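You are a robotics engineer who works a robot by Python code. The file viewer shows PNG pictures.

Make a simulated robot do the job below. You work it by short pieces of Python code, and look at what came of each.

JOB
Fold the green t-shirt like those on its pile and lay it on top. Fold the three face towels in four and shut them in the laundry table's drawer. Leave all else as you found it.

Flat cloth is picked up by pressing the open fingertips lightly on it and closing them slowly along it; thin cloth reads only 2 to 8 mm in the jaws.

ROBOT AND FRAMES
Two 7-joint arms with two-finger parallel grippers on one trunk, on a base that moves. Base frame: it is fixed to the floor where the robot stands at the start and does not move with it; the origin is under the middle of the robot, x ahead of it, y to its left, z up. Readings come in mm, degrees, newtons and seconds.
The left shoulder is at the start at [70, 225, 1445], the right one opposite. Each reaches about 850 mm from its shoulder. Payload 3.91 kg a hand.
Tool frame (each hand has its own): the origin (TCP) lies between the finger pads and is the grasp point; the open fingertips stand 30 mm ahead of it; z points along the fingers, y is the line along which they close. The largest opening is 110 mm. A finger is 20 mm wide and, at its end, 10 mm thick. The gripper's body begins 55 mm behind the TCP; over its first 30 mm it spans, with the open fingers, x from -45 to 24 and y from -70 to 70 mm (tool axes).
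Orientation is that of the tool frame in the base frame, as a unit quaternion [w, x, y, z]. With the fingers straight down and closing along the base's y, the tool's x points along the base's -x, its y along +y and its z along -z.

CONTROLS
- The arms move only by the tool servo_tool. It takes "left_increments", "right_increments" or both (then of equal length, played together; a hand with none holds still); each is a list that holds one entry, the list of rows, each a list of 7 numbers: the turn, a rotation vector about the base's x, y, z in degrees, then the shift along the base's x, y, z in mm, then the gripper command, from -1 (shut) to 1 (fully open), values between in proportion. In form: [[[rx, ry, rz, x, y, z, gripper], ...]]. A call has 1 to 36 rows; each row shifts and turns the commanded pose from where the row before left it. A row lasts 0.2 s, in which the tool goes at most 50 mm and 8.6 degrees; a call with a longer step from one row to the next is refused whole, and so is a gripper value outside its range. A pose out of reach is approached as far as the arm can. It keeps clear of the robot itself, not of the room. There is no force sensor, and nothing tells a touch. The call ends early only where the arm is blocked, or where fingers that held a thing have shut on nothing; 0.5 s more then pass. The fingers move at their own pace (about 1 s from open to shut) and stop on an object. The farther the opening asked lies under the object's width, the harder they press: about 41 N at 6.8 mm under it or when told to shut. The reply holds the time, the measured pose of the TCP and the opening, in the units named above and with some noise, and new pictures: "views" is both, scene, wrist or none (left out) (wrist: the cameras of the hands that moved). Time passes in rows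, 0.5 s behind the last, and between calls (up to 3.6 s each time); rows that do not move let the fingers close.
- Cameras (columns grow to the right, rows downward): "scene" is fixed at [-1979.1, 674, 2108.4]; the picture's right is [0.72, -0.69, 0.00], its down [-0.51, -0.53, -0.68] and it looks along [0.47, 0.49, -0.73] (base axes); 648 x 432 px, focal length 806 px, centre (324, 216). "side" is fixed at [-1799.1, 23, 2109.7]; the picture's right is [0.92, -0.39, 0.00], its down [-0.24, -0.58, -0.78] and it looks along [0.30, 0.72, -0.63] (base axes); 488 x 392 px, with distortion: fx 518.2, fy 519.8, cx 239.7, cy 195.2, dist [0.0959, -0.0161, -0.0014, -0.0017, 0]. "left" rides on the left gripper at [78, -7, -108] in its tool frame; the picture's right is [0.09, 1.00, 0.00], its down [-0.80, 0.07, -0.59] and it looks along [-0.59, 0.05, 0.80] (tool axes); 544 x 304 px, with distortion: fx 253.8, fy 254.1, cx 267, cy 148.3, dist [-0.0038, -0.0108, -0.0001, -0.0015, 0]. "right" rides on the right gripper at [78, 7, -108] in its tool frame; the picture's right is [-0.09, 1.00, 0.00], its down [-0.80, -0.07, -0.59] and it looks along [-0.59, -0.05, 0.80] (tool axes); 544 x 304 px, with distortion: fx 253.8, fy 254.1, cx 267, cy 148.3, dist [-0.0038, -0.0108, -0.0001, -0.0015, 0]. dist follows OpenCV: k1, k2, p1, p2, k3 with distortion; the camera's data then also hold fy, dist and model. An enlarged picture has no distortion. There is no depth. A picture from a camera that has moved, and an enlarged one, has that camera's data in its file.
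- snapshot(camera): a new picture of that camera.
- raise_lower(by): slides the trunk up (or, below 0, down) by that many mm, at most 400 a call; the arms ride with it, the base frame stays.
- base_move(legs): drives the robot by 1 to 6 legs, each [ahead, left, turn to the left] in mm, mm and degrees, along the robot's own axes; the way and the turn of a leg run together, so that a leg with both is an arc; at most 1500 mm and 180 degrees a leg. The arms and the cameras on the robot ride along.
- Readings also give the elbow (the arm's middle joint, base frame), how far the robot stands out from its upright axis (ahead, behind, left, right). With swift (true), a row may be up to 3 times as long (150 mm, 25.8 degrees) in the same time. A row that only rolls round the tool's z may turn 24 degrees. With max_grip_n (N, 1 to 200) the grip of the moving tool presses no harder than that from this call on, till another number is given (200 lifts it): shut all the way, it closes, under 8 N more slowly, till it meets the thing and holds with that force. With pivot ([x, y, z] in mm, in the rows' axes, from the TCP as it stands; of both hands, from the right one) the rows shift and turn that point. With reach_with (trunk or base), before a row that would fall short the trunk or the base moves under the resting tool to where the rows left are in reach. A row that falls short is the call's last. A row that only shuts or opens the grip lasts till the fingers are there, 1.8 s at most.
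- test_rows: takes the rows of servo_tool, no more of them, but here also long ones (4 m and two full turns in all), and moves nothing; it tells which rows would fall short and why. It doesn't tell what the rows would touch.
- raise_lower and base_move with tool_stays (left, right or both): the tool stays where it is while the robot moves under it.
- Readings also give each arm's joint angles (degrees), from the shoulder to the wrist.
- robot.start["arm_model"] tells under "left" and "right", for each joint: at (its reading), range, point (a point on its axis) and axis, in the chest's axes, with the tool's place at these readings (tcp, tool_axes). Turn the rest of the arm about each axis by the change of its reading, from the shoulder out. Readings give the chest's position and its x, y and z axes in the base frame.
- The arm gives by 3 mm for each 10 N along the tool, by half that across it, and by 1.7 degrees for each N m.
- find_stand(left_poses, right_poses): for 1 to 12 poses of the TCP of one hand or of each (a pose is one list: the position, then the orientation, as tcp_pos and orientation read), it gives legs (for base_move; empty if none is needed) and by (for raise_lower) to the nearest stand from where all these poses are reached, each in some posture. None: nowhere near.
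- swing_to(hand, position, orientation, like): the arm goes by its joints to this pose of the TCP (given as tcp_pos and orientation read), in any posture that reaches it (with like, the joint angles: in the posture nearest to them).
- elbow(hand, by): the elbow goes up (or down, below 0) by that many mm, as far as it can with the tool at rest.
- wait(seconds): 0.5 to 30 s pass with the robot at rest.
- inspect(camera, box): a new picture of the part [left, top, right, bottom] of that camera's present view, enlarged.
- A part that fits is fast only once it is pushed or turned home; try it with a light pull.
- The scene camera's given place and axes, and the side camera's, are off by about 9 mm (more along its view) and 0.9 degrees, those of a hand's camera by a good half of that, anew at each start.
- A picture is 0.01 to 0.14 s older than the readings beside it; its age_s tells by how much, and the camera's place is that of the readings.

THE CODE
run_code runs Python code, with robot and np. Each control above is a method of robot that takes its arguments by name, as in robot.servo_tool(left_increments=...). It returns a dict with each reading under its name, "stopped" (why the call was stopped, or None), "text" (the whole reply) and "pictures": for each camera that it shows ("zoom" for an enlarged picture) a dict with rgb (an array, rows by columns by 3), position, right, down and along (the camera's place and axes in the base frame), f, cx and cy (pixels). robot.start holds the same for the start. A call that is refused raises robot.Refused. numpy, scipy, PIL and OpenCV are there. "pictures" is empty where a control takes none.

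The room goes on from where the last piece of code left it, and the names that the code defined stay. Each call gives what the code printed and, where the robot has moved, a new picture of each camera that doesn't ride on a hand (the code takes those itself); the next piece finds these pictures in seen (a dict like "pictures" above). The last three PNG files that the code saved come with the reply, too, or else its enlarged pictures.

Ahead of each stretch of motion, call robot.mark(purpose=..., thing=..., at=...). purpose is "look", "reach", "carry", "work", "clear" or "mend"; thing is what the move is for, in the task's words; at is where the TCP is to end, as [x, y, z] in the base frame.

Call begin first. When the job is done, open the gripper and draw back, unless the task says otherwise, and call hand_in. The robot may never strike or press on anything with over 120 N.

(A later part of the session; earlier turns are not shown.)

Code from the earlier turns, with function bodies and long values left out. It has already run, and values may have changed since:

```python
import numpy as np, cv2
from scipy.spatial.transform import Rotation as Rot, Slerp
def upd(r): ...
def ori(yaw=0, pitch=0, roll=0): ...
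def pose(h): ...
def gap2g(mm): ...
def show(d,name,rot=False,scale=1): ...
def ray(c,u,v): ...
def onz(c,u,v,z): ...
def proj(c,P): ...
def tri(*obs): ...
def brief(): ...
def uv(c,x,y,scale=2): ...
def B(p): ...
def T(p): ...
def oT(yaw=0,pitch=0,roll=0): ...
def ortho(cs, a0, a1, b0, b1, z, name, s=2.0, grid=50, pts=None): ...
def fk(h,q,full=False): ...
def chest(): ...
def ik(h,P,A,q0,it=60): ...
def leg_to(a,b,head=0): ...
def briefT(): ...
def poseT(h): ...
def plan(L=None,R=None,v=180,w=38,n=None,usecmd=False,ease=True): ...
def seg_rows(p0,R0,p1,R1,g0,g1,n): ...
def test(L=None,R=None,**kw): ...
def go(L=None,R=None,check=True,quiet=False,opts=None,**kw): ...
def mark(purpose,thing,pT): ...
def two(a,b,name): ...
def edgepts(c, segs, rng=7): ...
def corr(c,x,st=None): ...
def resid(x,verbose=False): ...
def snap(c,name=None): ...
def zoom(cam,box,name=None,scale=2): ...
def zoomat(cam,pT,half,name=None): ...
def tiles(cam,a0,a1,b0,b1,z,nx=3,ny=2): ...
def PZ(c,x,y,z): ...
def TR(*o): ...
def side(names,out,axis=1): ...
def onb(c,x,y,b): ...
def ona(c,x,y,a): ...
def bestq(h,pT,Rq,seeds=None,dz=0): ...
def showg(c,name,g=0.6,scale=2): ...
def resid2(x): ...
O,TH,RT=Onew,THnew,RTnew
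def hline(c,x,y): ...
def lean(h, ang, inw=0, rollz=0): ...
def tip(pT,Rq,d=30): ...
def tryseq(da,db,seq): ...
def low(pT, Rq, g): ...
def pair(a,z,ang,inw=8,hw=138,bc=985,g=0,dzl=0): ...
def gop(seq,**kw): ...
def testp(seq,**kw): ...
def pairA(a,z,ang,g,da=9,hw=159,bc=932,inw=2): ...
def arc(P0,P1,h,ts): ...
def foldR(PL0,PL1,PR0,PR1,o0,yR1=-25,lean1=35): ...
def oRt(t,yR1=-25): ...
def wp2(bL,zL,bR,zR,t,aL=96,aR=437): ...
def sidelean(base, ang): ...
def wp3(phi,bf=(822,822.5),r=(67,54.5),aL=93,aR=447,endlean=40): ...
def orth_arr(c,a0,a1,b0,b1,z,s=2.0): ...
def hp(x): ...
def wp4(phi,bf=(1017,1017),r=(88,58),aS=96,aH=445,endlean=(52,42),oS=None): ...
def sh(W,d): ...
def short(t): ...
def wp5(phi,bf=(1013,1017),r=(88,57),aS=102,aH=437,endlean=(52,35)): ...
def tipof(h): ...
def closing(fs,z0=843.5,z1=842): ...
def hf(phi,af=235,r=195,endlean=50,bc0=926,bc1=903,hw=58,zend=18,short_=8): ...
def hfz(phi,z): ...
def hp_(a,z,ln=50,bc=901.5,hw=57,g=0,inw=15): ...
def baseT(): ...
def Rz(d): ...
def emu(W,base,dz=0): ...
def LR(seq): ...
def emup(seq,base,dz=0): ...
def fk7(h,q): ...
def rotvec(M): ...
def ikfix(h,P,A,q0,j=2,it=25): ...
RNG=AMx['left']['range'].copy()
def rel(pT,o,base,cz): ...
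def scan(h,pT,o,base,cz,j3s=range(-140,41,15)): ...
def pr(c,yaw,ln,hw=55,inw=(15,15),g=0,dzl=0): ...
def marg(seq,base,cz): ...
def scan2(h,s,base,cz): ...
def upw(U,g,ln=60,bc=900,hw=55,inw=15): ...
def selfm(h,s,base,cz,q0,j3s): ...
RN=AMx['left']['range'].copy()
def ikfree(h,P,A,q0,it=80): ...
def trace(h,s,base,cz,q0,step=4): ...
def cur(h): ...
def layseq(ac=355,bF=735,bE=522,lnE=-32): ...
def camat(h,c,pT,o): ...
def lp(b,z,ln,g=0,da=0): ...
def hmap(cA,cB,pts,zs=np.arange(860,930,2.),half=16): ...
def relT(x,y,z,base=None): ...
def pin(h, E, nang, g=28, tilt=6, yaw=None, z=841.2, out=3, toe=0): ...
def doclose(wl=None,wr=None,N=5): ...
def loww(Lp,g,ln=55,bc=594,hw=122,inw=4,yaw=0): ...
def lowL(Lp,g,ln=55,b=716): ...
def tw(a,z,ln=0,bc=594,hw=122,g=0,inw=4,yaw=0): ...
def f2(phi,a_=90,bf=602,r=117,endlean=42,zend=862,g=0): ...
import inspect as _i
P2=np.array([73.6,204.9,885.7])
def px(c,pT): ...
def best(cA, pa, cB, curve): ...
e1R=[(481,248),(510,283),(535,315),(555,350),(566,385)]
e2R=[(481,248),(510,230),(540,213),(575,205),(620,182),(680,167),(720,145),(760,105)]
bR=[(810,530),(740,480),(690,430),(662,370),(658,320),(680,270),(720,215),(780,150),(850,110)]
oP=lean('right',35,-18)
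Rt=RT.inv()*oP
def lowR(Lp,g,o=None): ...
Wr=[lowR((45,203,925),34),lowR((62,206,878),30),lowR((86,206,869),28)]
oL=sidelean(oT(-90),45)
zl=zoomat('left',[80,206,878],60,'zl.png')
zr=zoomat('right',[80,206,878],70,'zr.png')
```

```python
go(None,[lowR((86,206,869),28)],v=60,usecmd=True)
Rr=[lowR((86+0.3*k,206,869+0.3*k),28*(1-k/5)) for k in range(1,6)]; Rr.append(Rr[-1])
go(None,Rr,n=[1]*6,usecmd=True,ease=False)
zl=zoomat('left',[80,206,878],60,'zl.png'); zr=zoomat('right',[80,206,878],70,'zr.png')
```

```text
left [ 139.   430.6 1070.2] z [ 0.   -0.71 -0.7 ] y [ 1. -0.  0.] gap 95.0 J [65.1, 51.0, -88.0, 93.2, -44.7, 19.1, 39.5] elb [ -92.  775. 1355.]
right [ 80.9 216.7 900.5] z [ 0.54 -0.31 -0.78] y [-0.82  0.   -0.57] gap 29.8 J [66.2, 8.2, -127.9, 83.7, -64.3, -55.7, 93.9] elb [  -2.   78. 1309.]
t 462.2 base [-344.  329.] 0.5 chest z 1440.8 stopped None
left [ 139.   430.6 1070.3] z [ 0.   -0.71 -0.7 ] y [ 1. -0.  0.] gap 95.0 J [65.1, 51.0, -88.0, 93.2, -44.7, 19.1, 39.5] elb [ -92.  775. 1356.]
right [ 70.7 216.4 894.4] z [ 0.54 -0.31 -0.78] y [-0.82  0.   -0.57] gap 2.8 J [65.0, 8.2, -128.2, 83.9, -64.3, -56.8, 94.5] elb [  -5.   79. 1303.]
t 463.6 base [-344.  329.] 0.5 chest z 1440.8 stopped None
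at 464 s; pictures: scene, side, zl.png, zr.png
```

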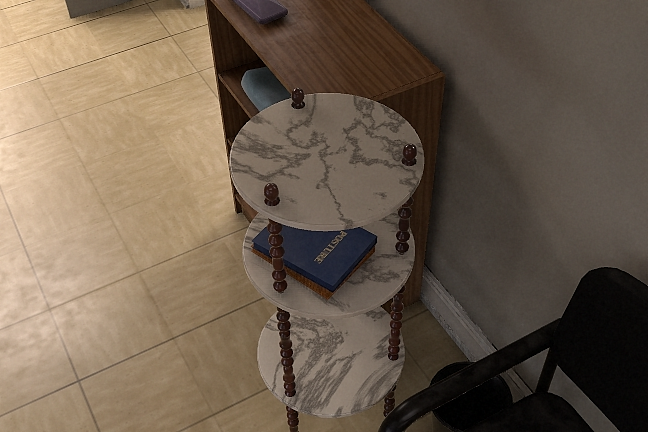

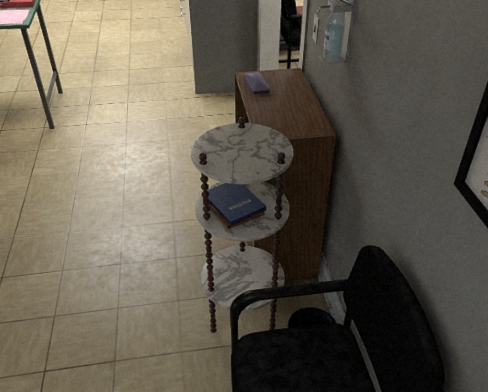

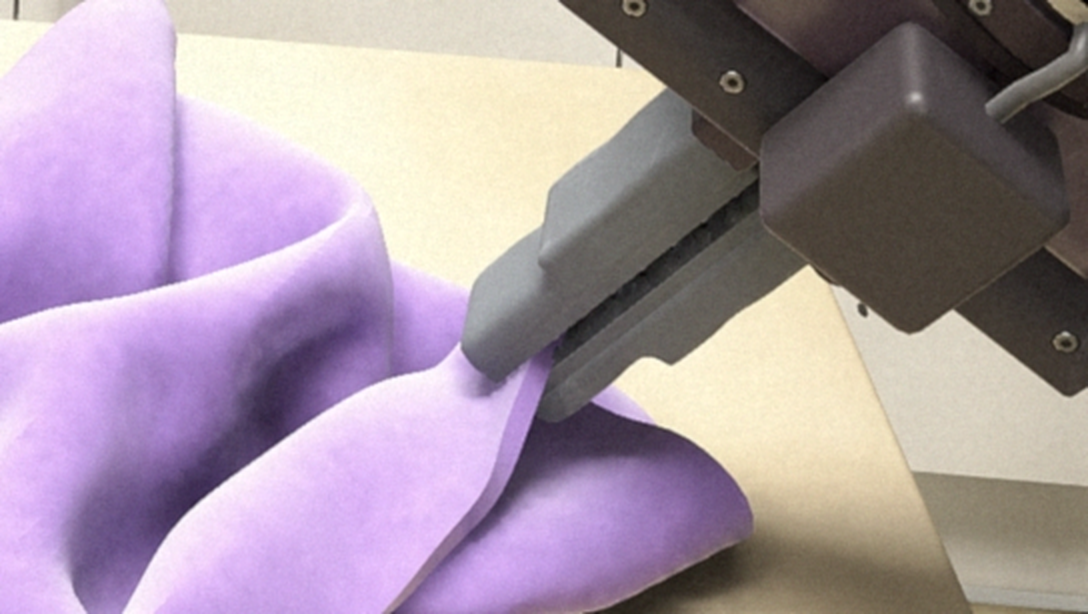

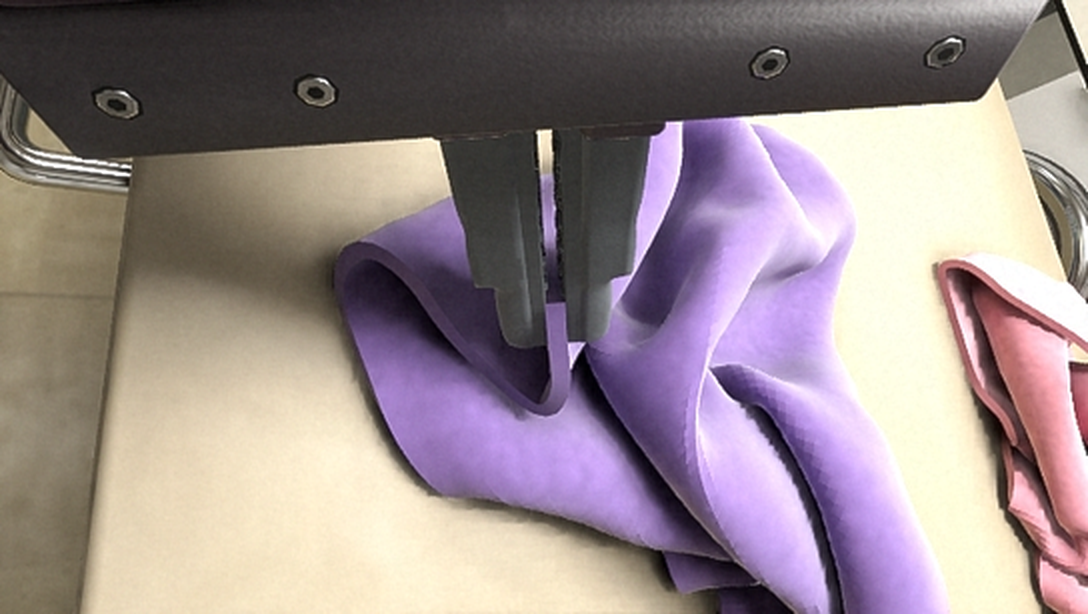

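```python
o1=lean('right',25,-8); o2=lean('right',12,0)
W=[(tip((100,208,940),oP),oP,0),(tip((135,225,1100),o1),o1,0),(tip((150,240,1290),o2),o2,0)]
mark('work','purple face towel',W[-1][0])
go(None,W,v=170,usecmd=True)
upd(robot.wait(seconds=1.0))
cl=snap('left','sl.png'); cr=snap('right','sr.png')
```

```text
left [ 138.8  430.2 1070.5] z [ 0.   -0.71 -0.71] y [ 1. -0.  0.] gap 95.0 J [65.1, 51.1, -87.9, 93.4, -44.7, 19.1, 39.6] elb [ -92.  776. 1355.]
right [ 143.4  240.8 1319.7] z [ 0.21  0.   -0.98] y [-0.98  0.   -0.21] gap 2.8 J [132.7, 26.3, -115.3, 107.6, -71.3, 22.4, 79.7] elb [ -61.  -11. 1622.]
t 467.5 base [-344.  329.] 0.5 chest z 1440.1 stopped None
at 469 s; pictures: scene, side, sl.png, sr.png
```

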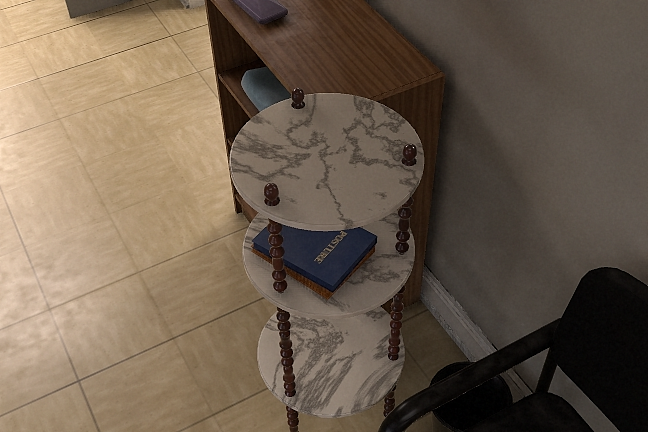

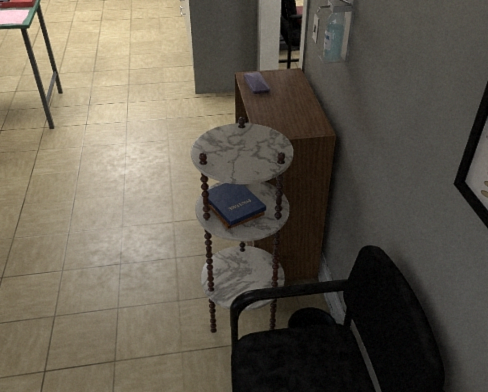

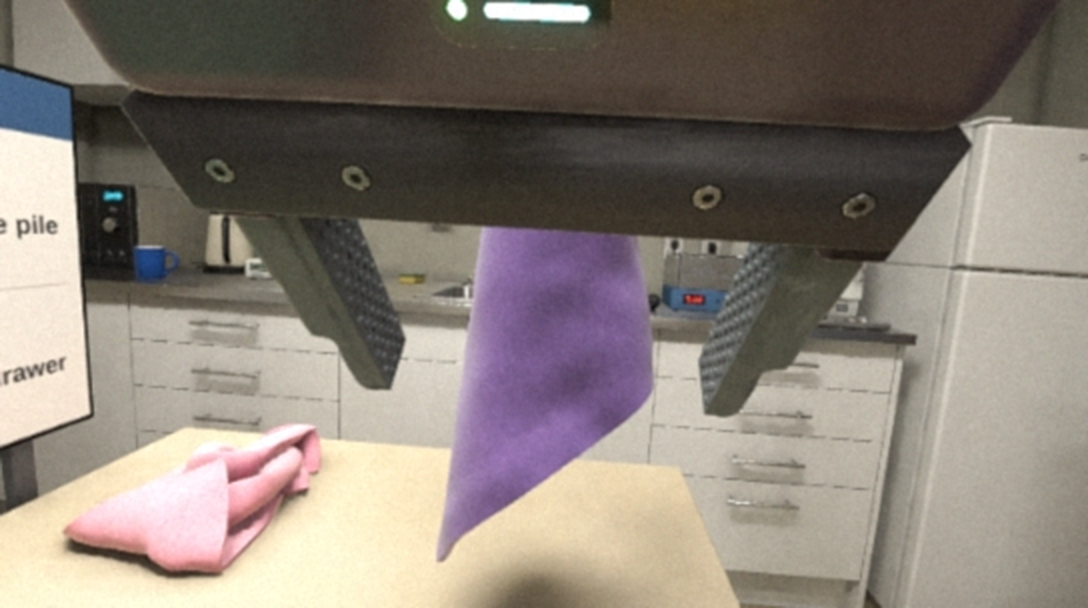

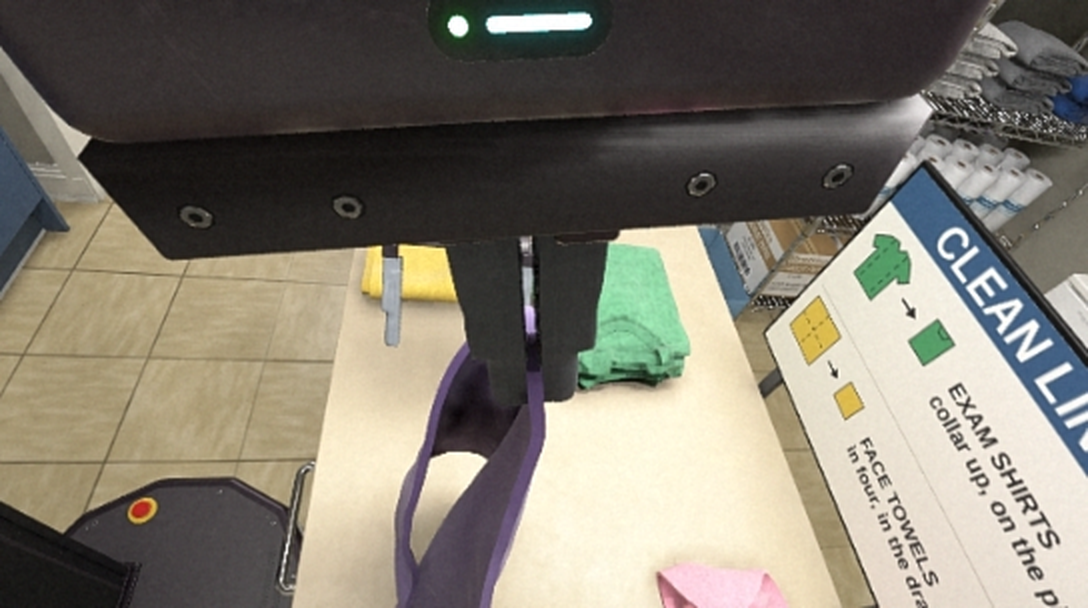

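```python
print(RN if 'RN' in globals() else None, RNG)
c0=np.array([150,240,1290.])
for dy in [-90,-120,-150,-180]:
    for toe in [0,-12]:
        W=[]
        for f in [0.33,0.66,1]:
            o=Rz(dy*f)*lean('right',12*(1-f),toe*f); W.append((tip(c0+[20*f,0,0],o),o,0))
        print(dy,toe,short(test(None,W)))
for dy in [30,60,90]:
    for ang in [45,60]:
        o=Rz(dy)*sidelean(oT(-90),ang); n=Rz(dy).apply([0,1,0])
        print('L',dy,ang,short(test([(np.array([130,270,1080.])+n*150,o,95),(np.array([130,270,1030.])+n*40,o,40)],None)))
```

```text
[[ -66.  170.]
 [ -18.  147.]
 [-147.  147.]
 [   2.  144.]
 [ -84.   84.]
 [-115.  115.]
 [-172.  172.]] [[ -66.  170.]
 [ -15.  147.]
 [-147.  147.]
 [   2.  144.]
 [ -84.   84.]
 [-115.  115.]
 [-172.  172.]]
-90 0 (13, 'every row is in reach')
-90 -12 (15, 'every row is in reach')
-120 0 (18, [('right', '17, 18', 'joint 5, 7 at its end ', '1.0')])
-120 -12 (18, 'every row is in reach')
-150 0 (21, [('right', '16, 17, 18, 19, 20, 21', 'joint 5, 7 at its end ', '1.0')])
-150 -12 (21, [('right', '17, 18, 19, 20, 21', 'joint 5, 7 at its end ', '2.0')])
-180 0 (25, [('right', '16, 17, 18, 19, 20, 21, 22, 23, 24, 25', 'joint 5, 7 at its end ', '1.0')])
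-180 -12 (25, [('right', '16, 17, 18, 19, 20, 21, 22, 23, 24, 25', 'joint 5, 7 at its end ', '0.0')])
L 30 45 (8, 'every row is in reach')
L 30 60 (9, 'every row is in reach')
L 60 45 (12, 'every row is in reach')
L 60 60 (13, 'every row is in reach')
L 90 45 (16, 'every row is in reach')
L 90 60 (16, 'every row is in reach')
at 474 s; pictures: scene, side
```

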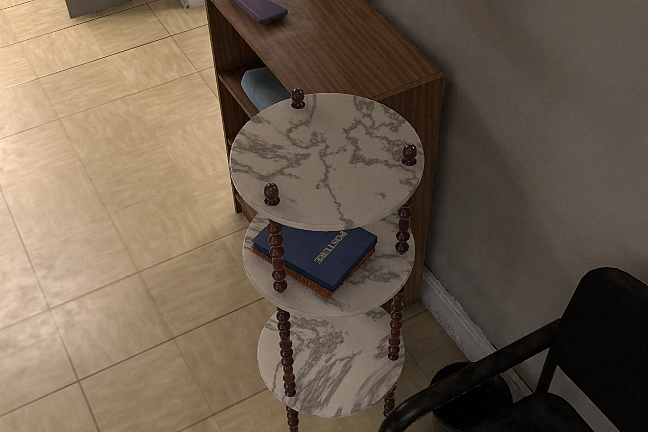

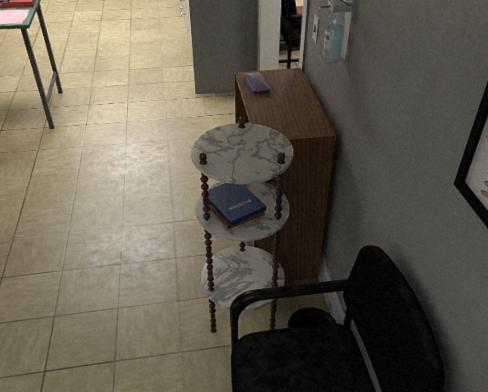

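```python
W=[]
for f in [0.33,0.66,1]:
    o=Rz(-112*f)*lean('right',12*(1-f),-12*f); W.append((tip(c0+[40*f,10*f,0],o),o,0))
mark('work','purple face towel',W[-1][0])
go(None,W,usecmd=True)
upd(robot.wait(seconds=1.5))
cl=snap('left','sl.png'); cr=snap('right','sr.png')
```

```text
left [ 138.8  430.6 1070.4] z [ 0.   -0.71 -0.7 ] y [ 1. -0.  0.] gap 95.0 J [65.1, 51.2, -87.9, 93.5, -44.7, 19.0, 39.6] elb [ -92.  776. 1355.]
right [ 196.1  249.3 1319.7] z [-0.19  0.08 -0.98] y [ 0.38  0.93 -0.  ] gap 2.8 J [125.1, 9.5, -125.5, 70.3, -79.7, 53.4, 165.0] elb [ -20.   72. 1603.]
t 478.0 base [-344.  329.] 0.5 chest z 1440.3 stopped None
at 481 s; pictures: scene, side, sl.png, sr.png
```

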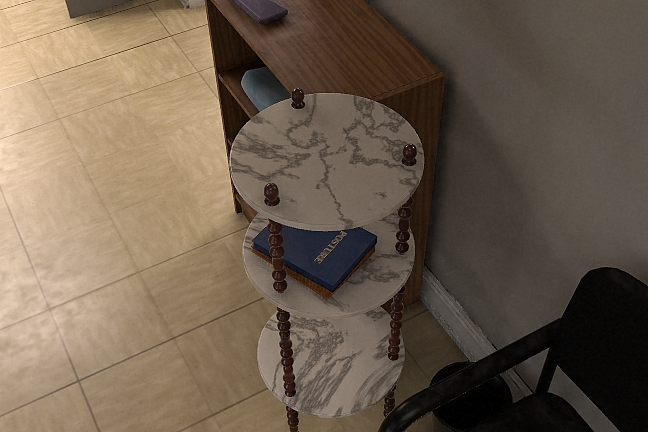

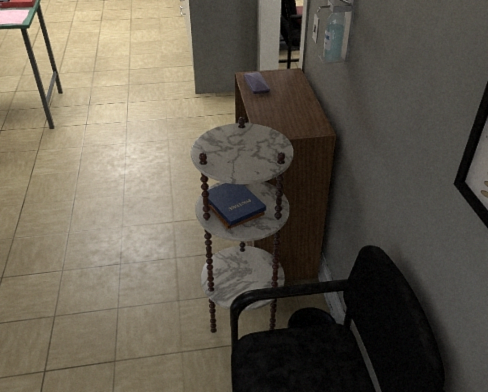

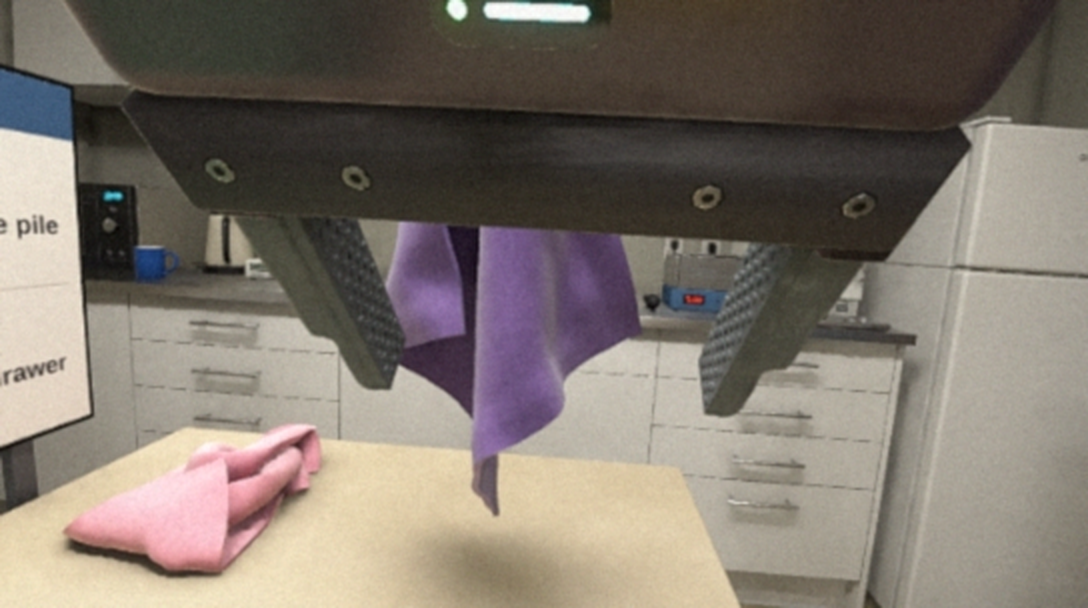

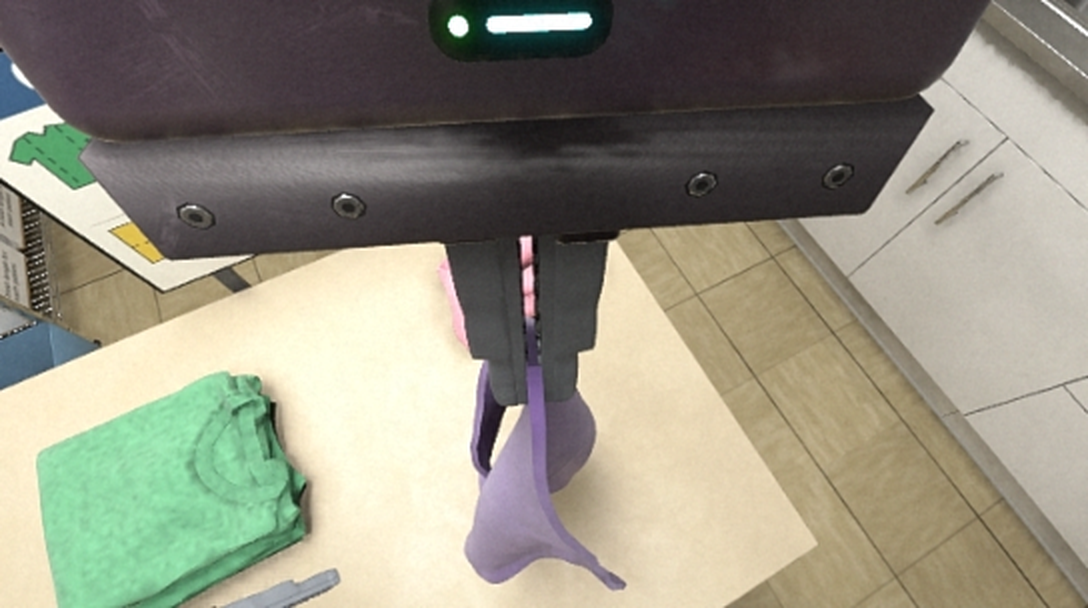

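```python
zl=zoom('left',[300,200,700,430],'zl.png'); zr=zoom('right',[330,370,750,608],'zr.png')
print(TR((cl,640,335),(cr,625,585)))
for q in [(485,470),(478,460),(490,450),(495,420)]: print(q,TR((cl,463,335),(cr,*q)))
```

```text
(array([  89.8,  231.6, 1030.1]), [2.5, 2.5])
(485, 470) (array([ 202.2,  285.7, 1034.6]), [8.7, 8.7])
(478, 460) (array([ 206.7,  286.5, 1035.7]), [13.4, 13.4])
(490, 450) (array([ 209.5,  275.1, 1033.3]), [13.6, 13.6])
(495, 420) (array([ 220.9,  260.4, 1032.3]), [21.8, 21.8])
at 482 s; pictures: zl.png, zr.png
```

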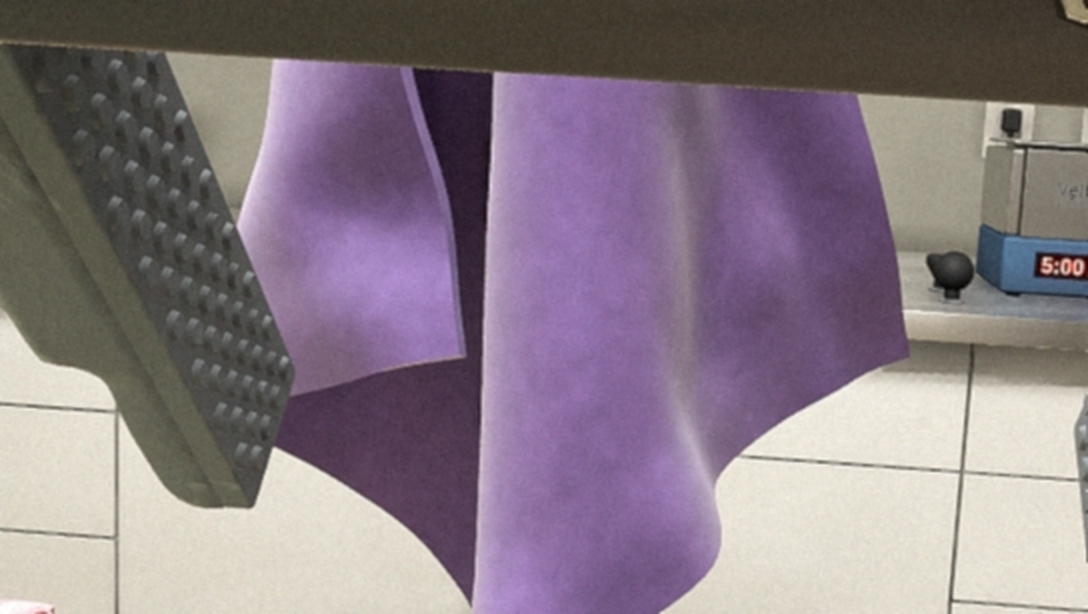

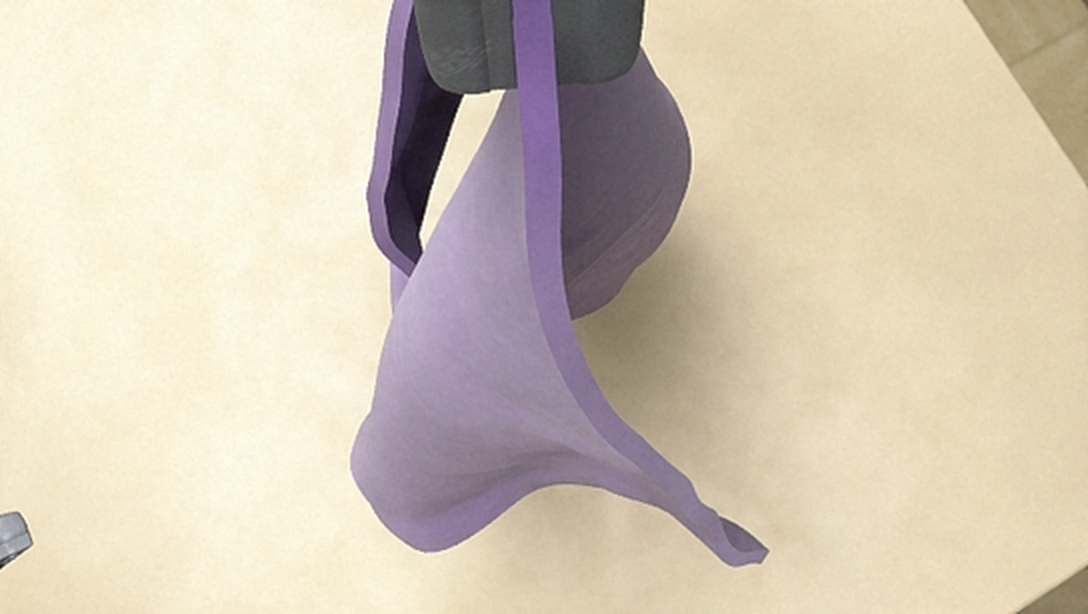

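```python
c1=c0+[40,10,0]
o=Rz(-95)*lean('right',0,-36); W=[(tip(c1,o),o,0)]
print(short(test(None,W)))
go(None,W,usecmd=True,w=25)
upd(robot.wait(seconds=1.5))
cl=snap('left','sl.png'); cr=snap('right','sr.png')
```

```text
(4, [('right', '2, 3, 4', 'joint 3 at its end (1 ', '2.0')])
NOT RUN 6 right hand would fall short: row 3, 4, 5, 6 (row 3: joint 3, 5 at its end (1 is at the shoulder); short by 3.0 mm and 4.0 degrees; another posture of the arm reaches the last pose; with reach_with the robot looks for a place from which the rows are in reach)
Traceback (most recent call last):
  File "code239", line 4, in <module>
    go(None,W,usecmd=True,w=25)
    ~~^^^^^^^^^^^^^^^^^^^^^^^^^
RuntimeError: out of reach
at 482 s; pictures: scene, side
```

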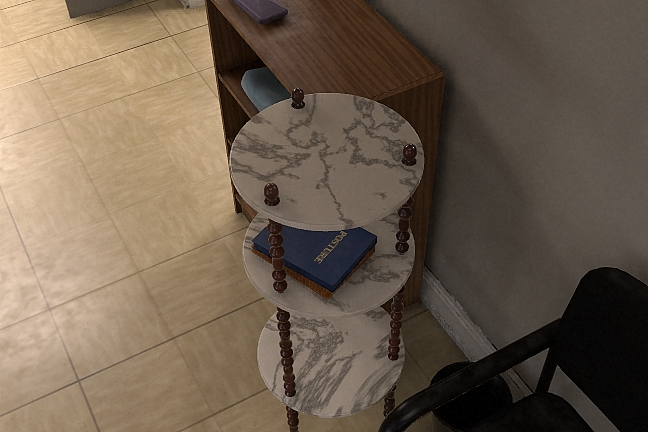

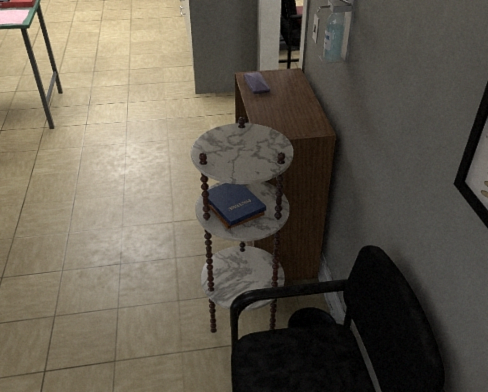

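```python
for c in [(150,220,1280),(150,170,1270),(130,220,1260)]:
  for dy,toe,ln in [(-60,-36,0),(-45,-45,0),(-20,-45,0),(0,-45,0),(0,-50,10),(0,-60,0)]:
    o=Rz(dy)*lean('right',ln,toe); om=Rz((dy-112)/2)*lean('right',ln/2,-18)
    W=[(tip((c1+c)/2,om),om,0),(tip(c,o),o,0)]
    print(c,dy,toe,ln,short(test(None,W)))
```

```text
(150, 220, 1280) -60 -36 0 (9, [('right', '6, 7, 8, 9', 'joint 3, 5 at its end ', '2.0')])
(150, 220, 1280) -45 -45 0 (11, [('right', '7, 8, 9, 10, 11', 'joint 3, 5 at its end ', '1.0')])
(150, 220, 1280) -20 -45 0 (14, [('right', '9, 10, 11, 12, 13, 14', 'joint 3, 5 at its end ', '1.0')])
(150, 220, 1280) 0 -45 0 (17, [('right', '10, 11, 12, 13, 15, 16, 17', 'joint 3, 5 at its end ', '0.0')])
(150, 220, 1280) 0 -50 10 (16, [('right', '11, 12, 13, 14, 15, 16', 'joint 3, 5 at its end ', '2.0')])
(150, 220, 1280) 0 -60 0 (18, [('right', '10, 11, 12, 13, 14, 15, 16, 17, 18', 'joint 3, 5 at its end ', '2.0')])
(150, 170, 1270) -60 -36 0 (9, [('right', '6, 7, 8, 9', 'joint 3, 5 at its end ', '6.0')])
(150, 170, 1270) -45 -45 0 (11, [('right', '7, 8, 9, 10, 11', 'joint 3, 5 at its end ', '4.0')])
(150, 170, 1270) -20 -45 0 (14, [('right', '9, 10, 11, 12, 13, 14', 'joint 3, 5 at its end ', '4.0')])
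(150, 170, 1270) 0 -45 0 (17, [('right', '11, 13, 17', 'joint 3, 5 at its end ', '1.0')])
(150, 170, 1270) 0 -50 10 (16, [('right', '13, 14, 15, 16', 'the arm would meet the', '3.0')])
(150, 170, 1270) 0 -60 0 (18, [('right', '10, 11, 12, 13, 14, 15, 16, 17, 18', 'joint 3, 5 at its end ', '2.0')])
(130, 220, 1260) -60 -36 0 (9, [('right', '7, 8, 9', 'joint 3, 5 at its end ', '5.0')])
(130, 220, 1260) -45 -45 0 (11, [('right', '7, 8, 9, 10, 11', 'joint 3, 5 at its end ', '4.0')])
(130, 220, 1260) -20 -45 0 (14, [('right', '9, 10, 11, 12, 13, 14', 'joint 3, 5 at its end ', '1.0')])
(130, 220, 1260) 0 -45 0 (17, [('right', '12, 13, 14, 15, 16, 17', 'the arm would meet the', '1.0')])
(130, 220, 1260) 0 -50 10 (16, [('right', '11, 12, 13, 14, 15, 16', 'the arm would meet the', '6.0')])
(130, 220, 1260) 0 -60 0 (18, [('right', '11, 12, 13, 14, 15, 16, 17, 18', 'joint 3, 5 at its end ', '3.0')])
at 482 s; pictures: scene, side
```

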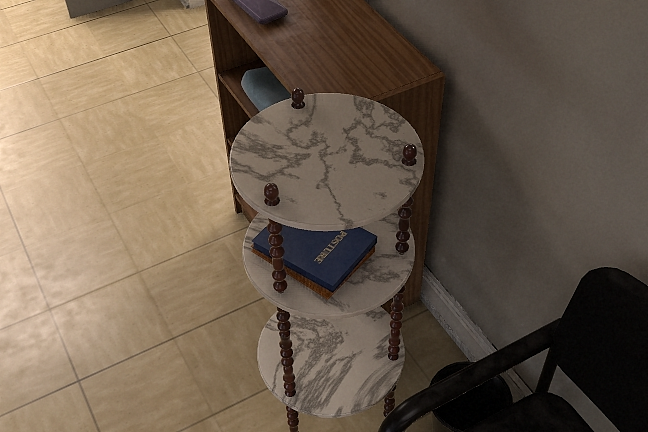

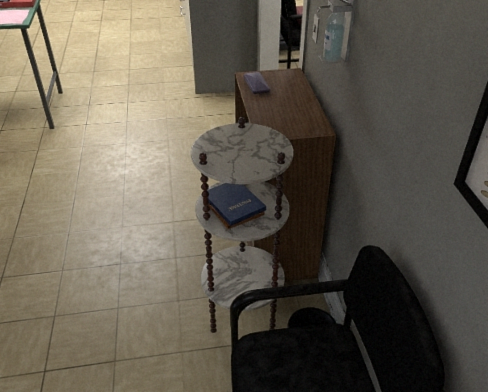

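```python
def rflip(ln,inw): return lean('right',ln,inw)*Rot.from_euler('z',180,degrees=True)
def Rturn(cend,dy_end,toe_end,N=7):
    W=[]
    for k in range(1,N+1):
        f=k/N; o=Rz(-112+(dy_end+112)*f)*lean('right',0,-12+(toe_end+12)*f); W.append((tip(c1+(np.array(cend)-c1)*f,o),o,0))
    return W
for ce in [(150,240,1270),(170,250,1250),(150,200,1240)]:
    for dy in [120,150,180]:
        print(ce,dy,short(test(None,Rturn(ce,dy,-14))))
for c in [(150,100,1230),(200,120,1220),(200,200,1200),(120,60,1220)]:
  for dy,toe,ln in [(0,-40,0),(0,-45,15)]:
    o=Rz(dy)*lean('right',ln,toe); om=Rz((dy-112)/2)*lean('right',ln/2,-10)
    W=[(tip((c1+c)/2,om),om,0),(tip(c,o),o,0)]
    print(c,dy,toe,ln,short(test(None,W)))
```

```text
(150, 240, 1270) 120 (35, 'every row is in reach')
(150, 240, 1270) 150 (35, 'every row is in reach')
(150, 240, 1270) 180 (42, 'every row is in reach')
(170, 250, 1250) 120 (35, 'every row is in reach')
(170, 250, 1250) 150 (35, 'every row is in reach')
(170, 250, 1250) 180 (42, 'every row is in reach')
(150, 200, 1240) 120 (35, 'every row is in reach')
(150, 200, 1240) 150 (35, 'every row is in reach')
(150, 200, 1240) 180 (42, 'every row is in reach')
(150, 100, 1230) 0 -40 0 (17, 'every row is in reach')
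(150, 100, 1230) 0 -45 15 (16, 'every row is in reach')
(200, 120, 1220) 0 -40 0 (17, 'every row is in reach')
(200, 120, 1220) 0 -45 15 (16, 'every row is in reach')
(200, 200, 1200) 0 -40 0 (17, [('right', '15, 17', 'joint 3, 5 at its end ', '3.0')])
(200, 200, 1200) 0 -45 15 (16, [('right', '14, 16', 'the arm would meet the', '6.0')])
(120, 60, 1220) 0 -40 0 (17, 'every row is in reach')
(120, 60, 1220) 0 -45 15 (16, 'every row is in reach')
at 482 s; pictures: scene, side
```

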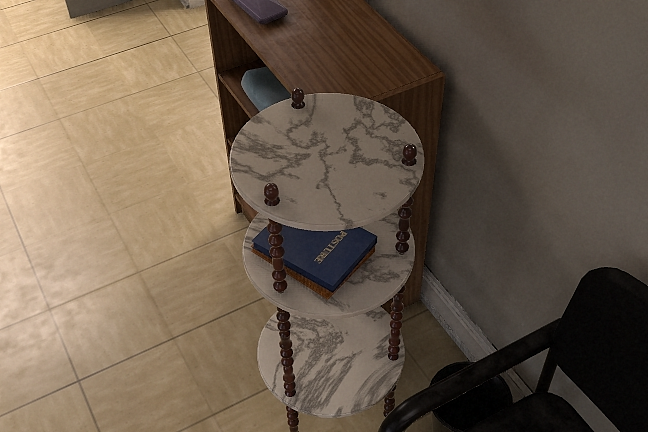

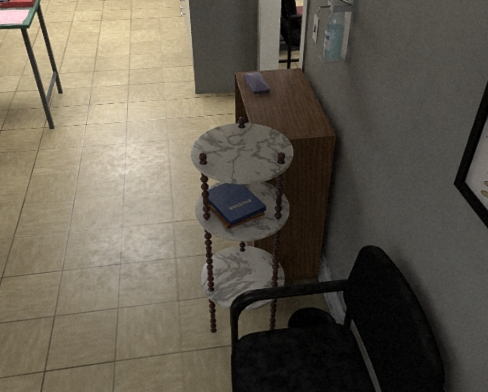

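```python
c2=np.array([160,110,1245.])
o=lean('right',0,-45); om=Rz(-56)*lean('right',0,-12)
W=[(tip((c1+c2)/2,om),om,0),(tip(c2,o),o,0)]
print(short(test(None,W)))
oL=sidelean(oT(-90),62)
WL=[(np.array([150,380,1030.]),oL,95),(np.array([150,340,1000.]),oL,95)]
print(short(test(WL,W)))
mark('work','purple face towel',W[-1][0])
go(WL,W,usecmd=True)
upd(robot.wait(seconds=1.5))
cl=snap('left','sl.png'); cr=snap('right','sr.png')
```

```text
(17, 'every row is in reach')
(17, 'every row is in reach')
left [ 148.2  339.9 1000.3] z [ 0.   -0.88 -0.47] y [ 1.  0. -0.] gap 95.0 J [52.0, 34.8, -86.8, 73.7, -29.3, 30.0, 33.5] elb [ -73.  710. 1283.]
right [ 159.3  132.7 1266.7] z [-0.   -0.71 -0.71] y [-1.  0.  0.] gap 2.8 J [129.8, -8.6, -146.3, 89.4, -83.6, 34.0, 65.5] elb [ -34.  162. 1617.]
t 485.4 base [-344.  329.] 0.5 chest z 1440.7 stopped None
at 488 s; pictures: scene, side, sl.png, sr.png
```

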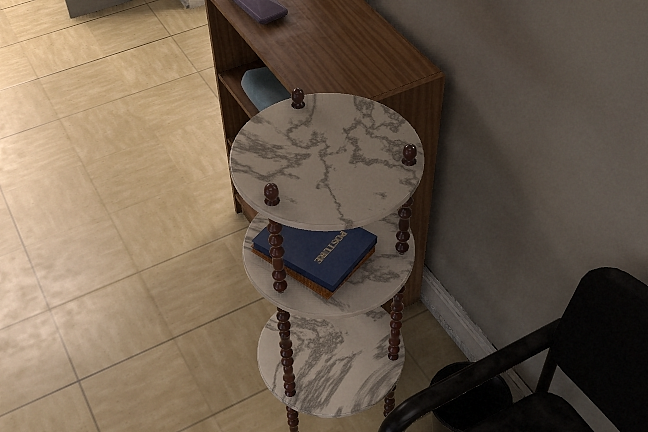

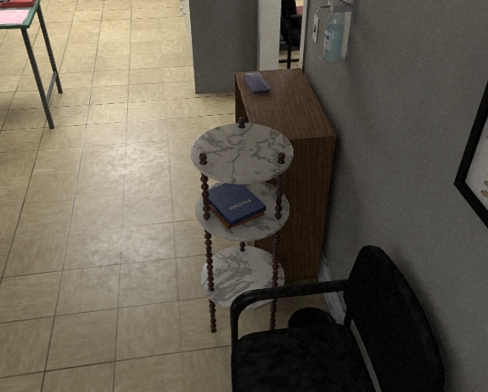

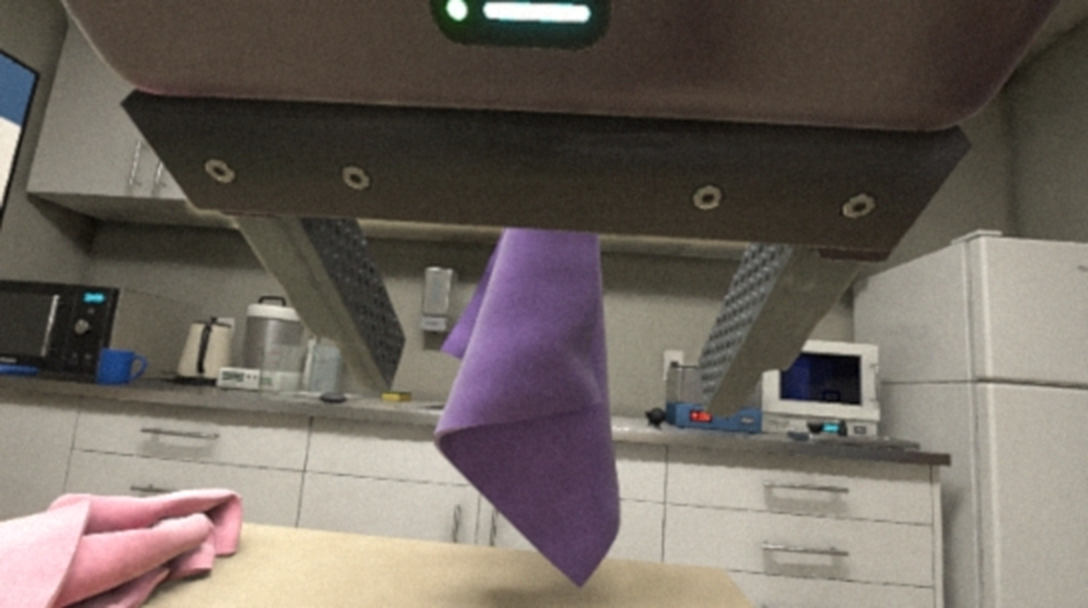

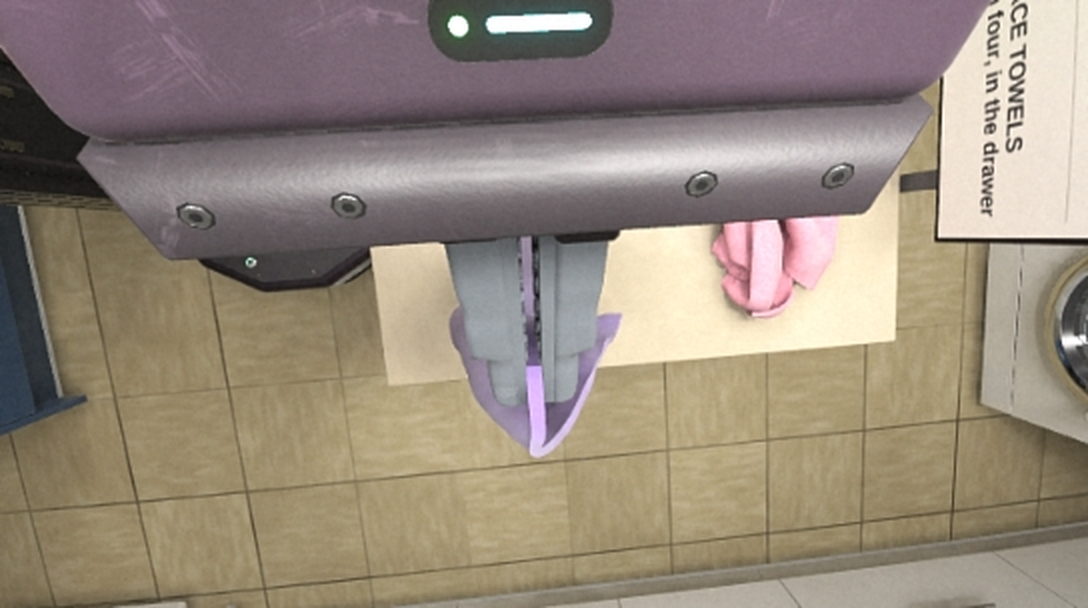

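```python
zl=zoom('left',[300,220,780,600],'zl.png'); zr=zoom('right',[380,220,720,480],'zr.png')
print(onb(cl,607,402,150),onb(cl,607,402,130),onb(cl,607,402,170), onb(cl,440,432,170), onb(cl,582,586,110), TR((cl,442,350),(cr,620,315)))
```

```text
[117.6 150.  974.8] [116.2 130.  974.3] [119.  170.  975.3] [216.1 170.  950.3] [124.3 110.  851. ] (array([ 238.9,   87.6, 1002.2]), [2.8, 2.8])
at 492 s; pictures: zl.png, zr.png
```

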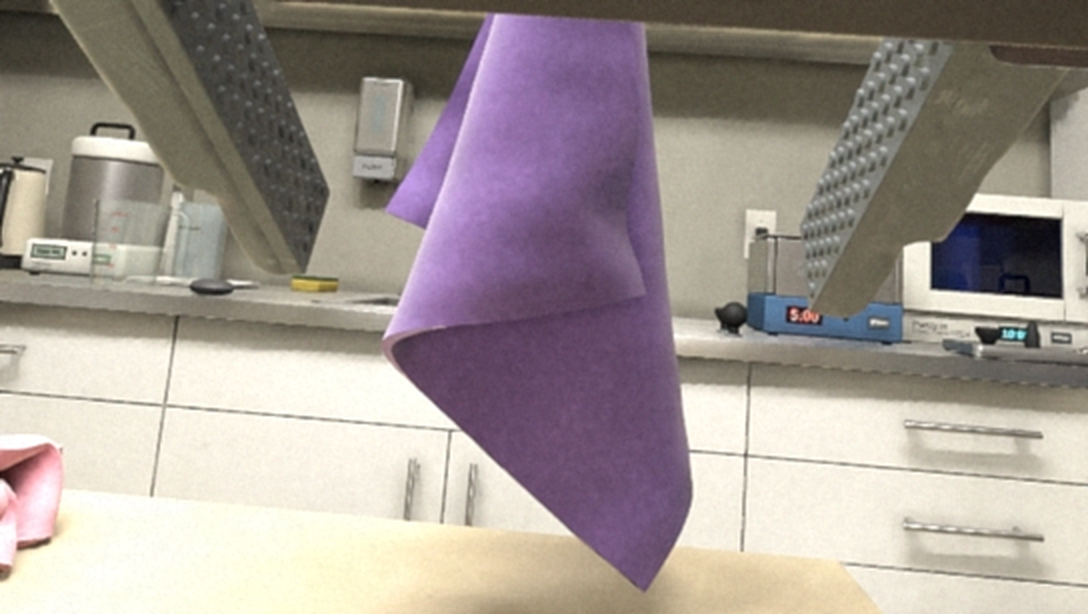

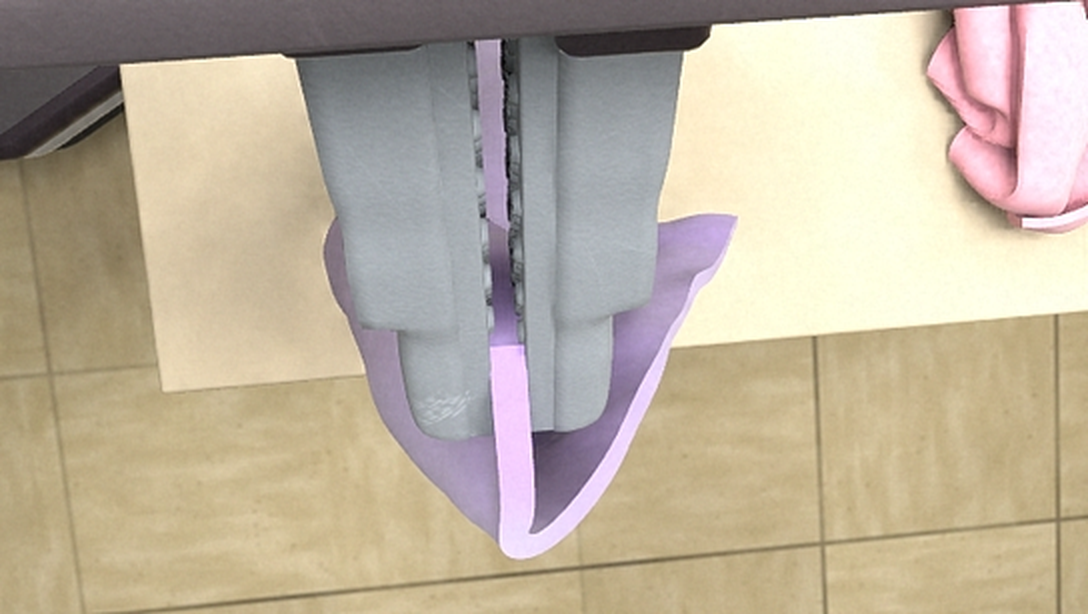

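```python
Cc=np.array([117,150,975.])
def lapp(C,dy,ang,back,g,up=0):
    o=Rz(dy)*sidelean(oT(-90),ang); z=(RT.inv()*o).apply([0,0,1]); return (tip(np.array(C,float)-z*back+[0,0,up],o),o,g)
for dy in [45,60,75,90]:
    for ang in [50,65]:
        print(dy,ang,short(test([lapp(Cc+[0,40,0],dy*0.6,ang,140,80),lapp(Cc,dy,ang,90,60),lapp(Cc,dy,ang,-20,30)],None)))
for dy in [-15,-30]:
    for c in [(160,110,1245),(200,110,1230),(200,80,1230)]:
        o=Rz(dy)*lean('right',0,-40); print('R',dy,c,short(test(None,[(tip(c,o),o,0)])))
```

```text
45 50 (11, 'every row is in reach')
45 65 (11, 'every row is in reach')
60 50 (13, 'every row is in reach')
60 65 (13, 'every row is in reach')
75 50 (15, 'every row is in reach')
75 65 (14, 'every row is in reach')
90 50 (17, 'every row is in reach')
90 65 (17, [('left', '12, 13', 'the arm would meet the', '4.0')])
R -15 (160, 110, 1245) (3, 'every row is in reach')
R -15 (200, 110, 1230) (3, [('right', '1, 2, 3', 'joint 3, 5 at its end ', '13.0')])
R -15 (200, 80, 1230) (3, [('right', '1, 2, 3', 'joint 3, 5 at its end ', '16.0')])
R -30 (160, 110, 1245) (4, [('right', '1, 2, 3, 4', 'joint 3, 5 at its end ', '4.0')])
R -30 (200, 110, 1230) (4, [('right', '1, 2, 3, 4', 'joint 3, 5 at its end ', '12.0')])
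R -30 (200, 80, 1230) (4, [('right', '1, 2, 3, 4', 'joint 3, 5 at its end ', '14.0')])
at 492 s; pictures: scene, side
```

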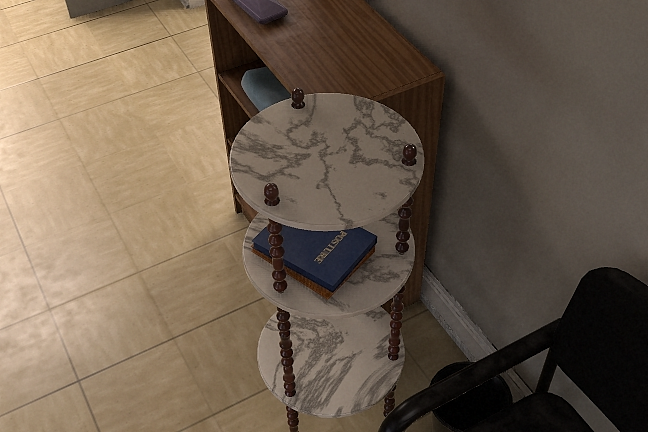

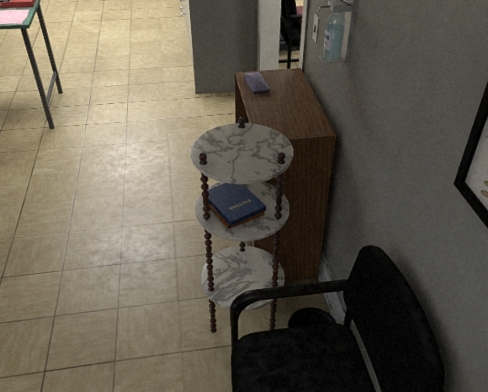

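```python
zl0=zl; cl0=cl
zc0=zoomat('left',Cc,60,'zc0.png')
mark('reach','purple face towel',lapp(Cc,65,62,-20,30)[0])
go([lapp(Cc+[0,30,0],35,62,125,80),lapp(Cc+[0,10,0],65,62,90,70,up=-15)],None)
zl=zoomat('left',Cc,75,'zl.png'); cl=snap('left','sl.png')
```

```text
left [  20.7  204.3 1016.9] z [ 0.8  -0.37 -0.46] y [0.42 0.91 0.  ] gap 70.0 J [12.6, 12.0, -90.3, 95.2, 56.8, -35.1, 13.7] elb [-211.  597. 1150.]
right [ 159.   131.3 1266.5] z [-0.   -0.71 -0.71] y [-1.    0.01 -0.  ] gap 2.8 J [129.7, -8.7, -146.5, 88.9, -83.6, 34.2, 65.2] elb [ -34.  162. 1616.]
t 494.9 base [-344.  329.] 0.5 chest z 1439.8 stopped None
at 496 s; pictures: scene, side, zc0.png, zl.png, sl.png
```

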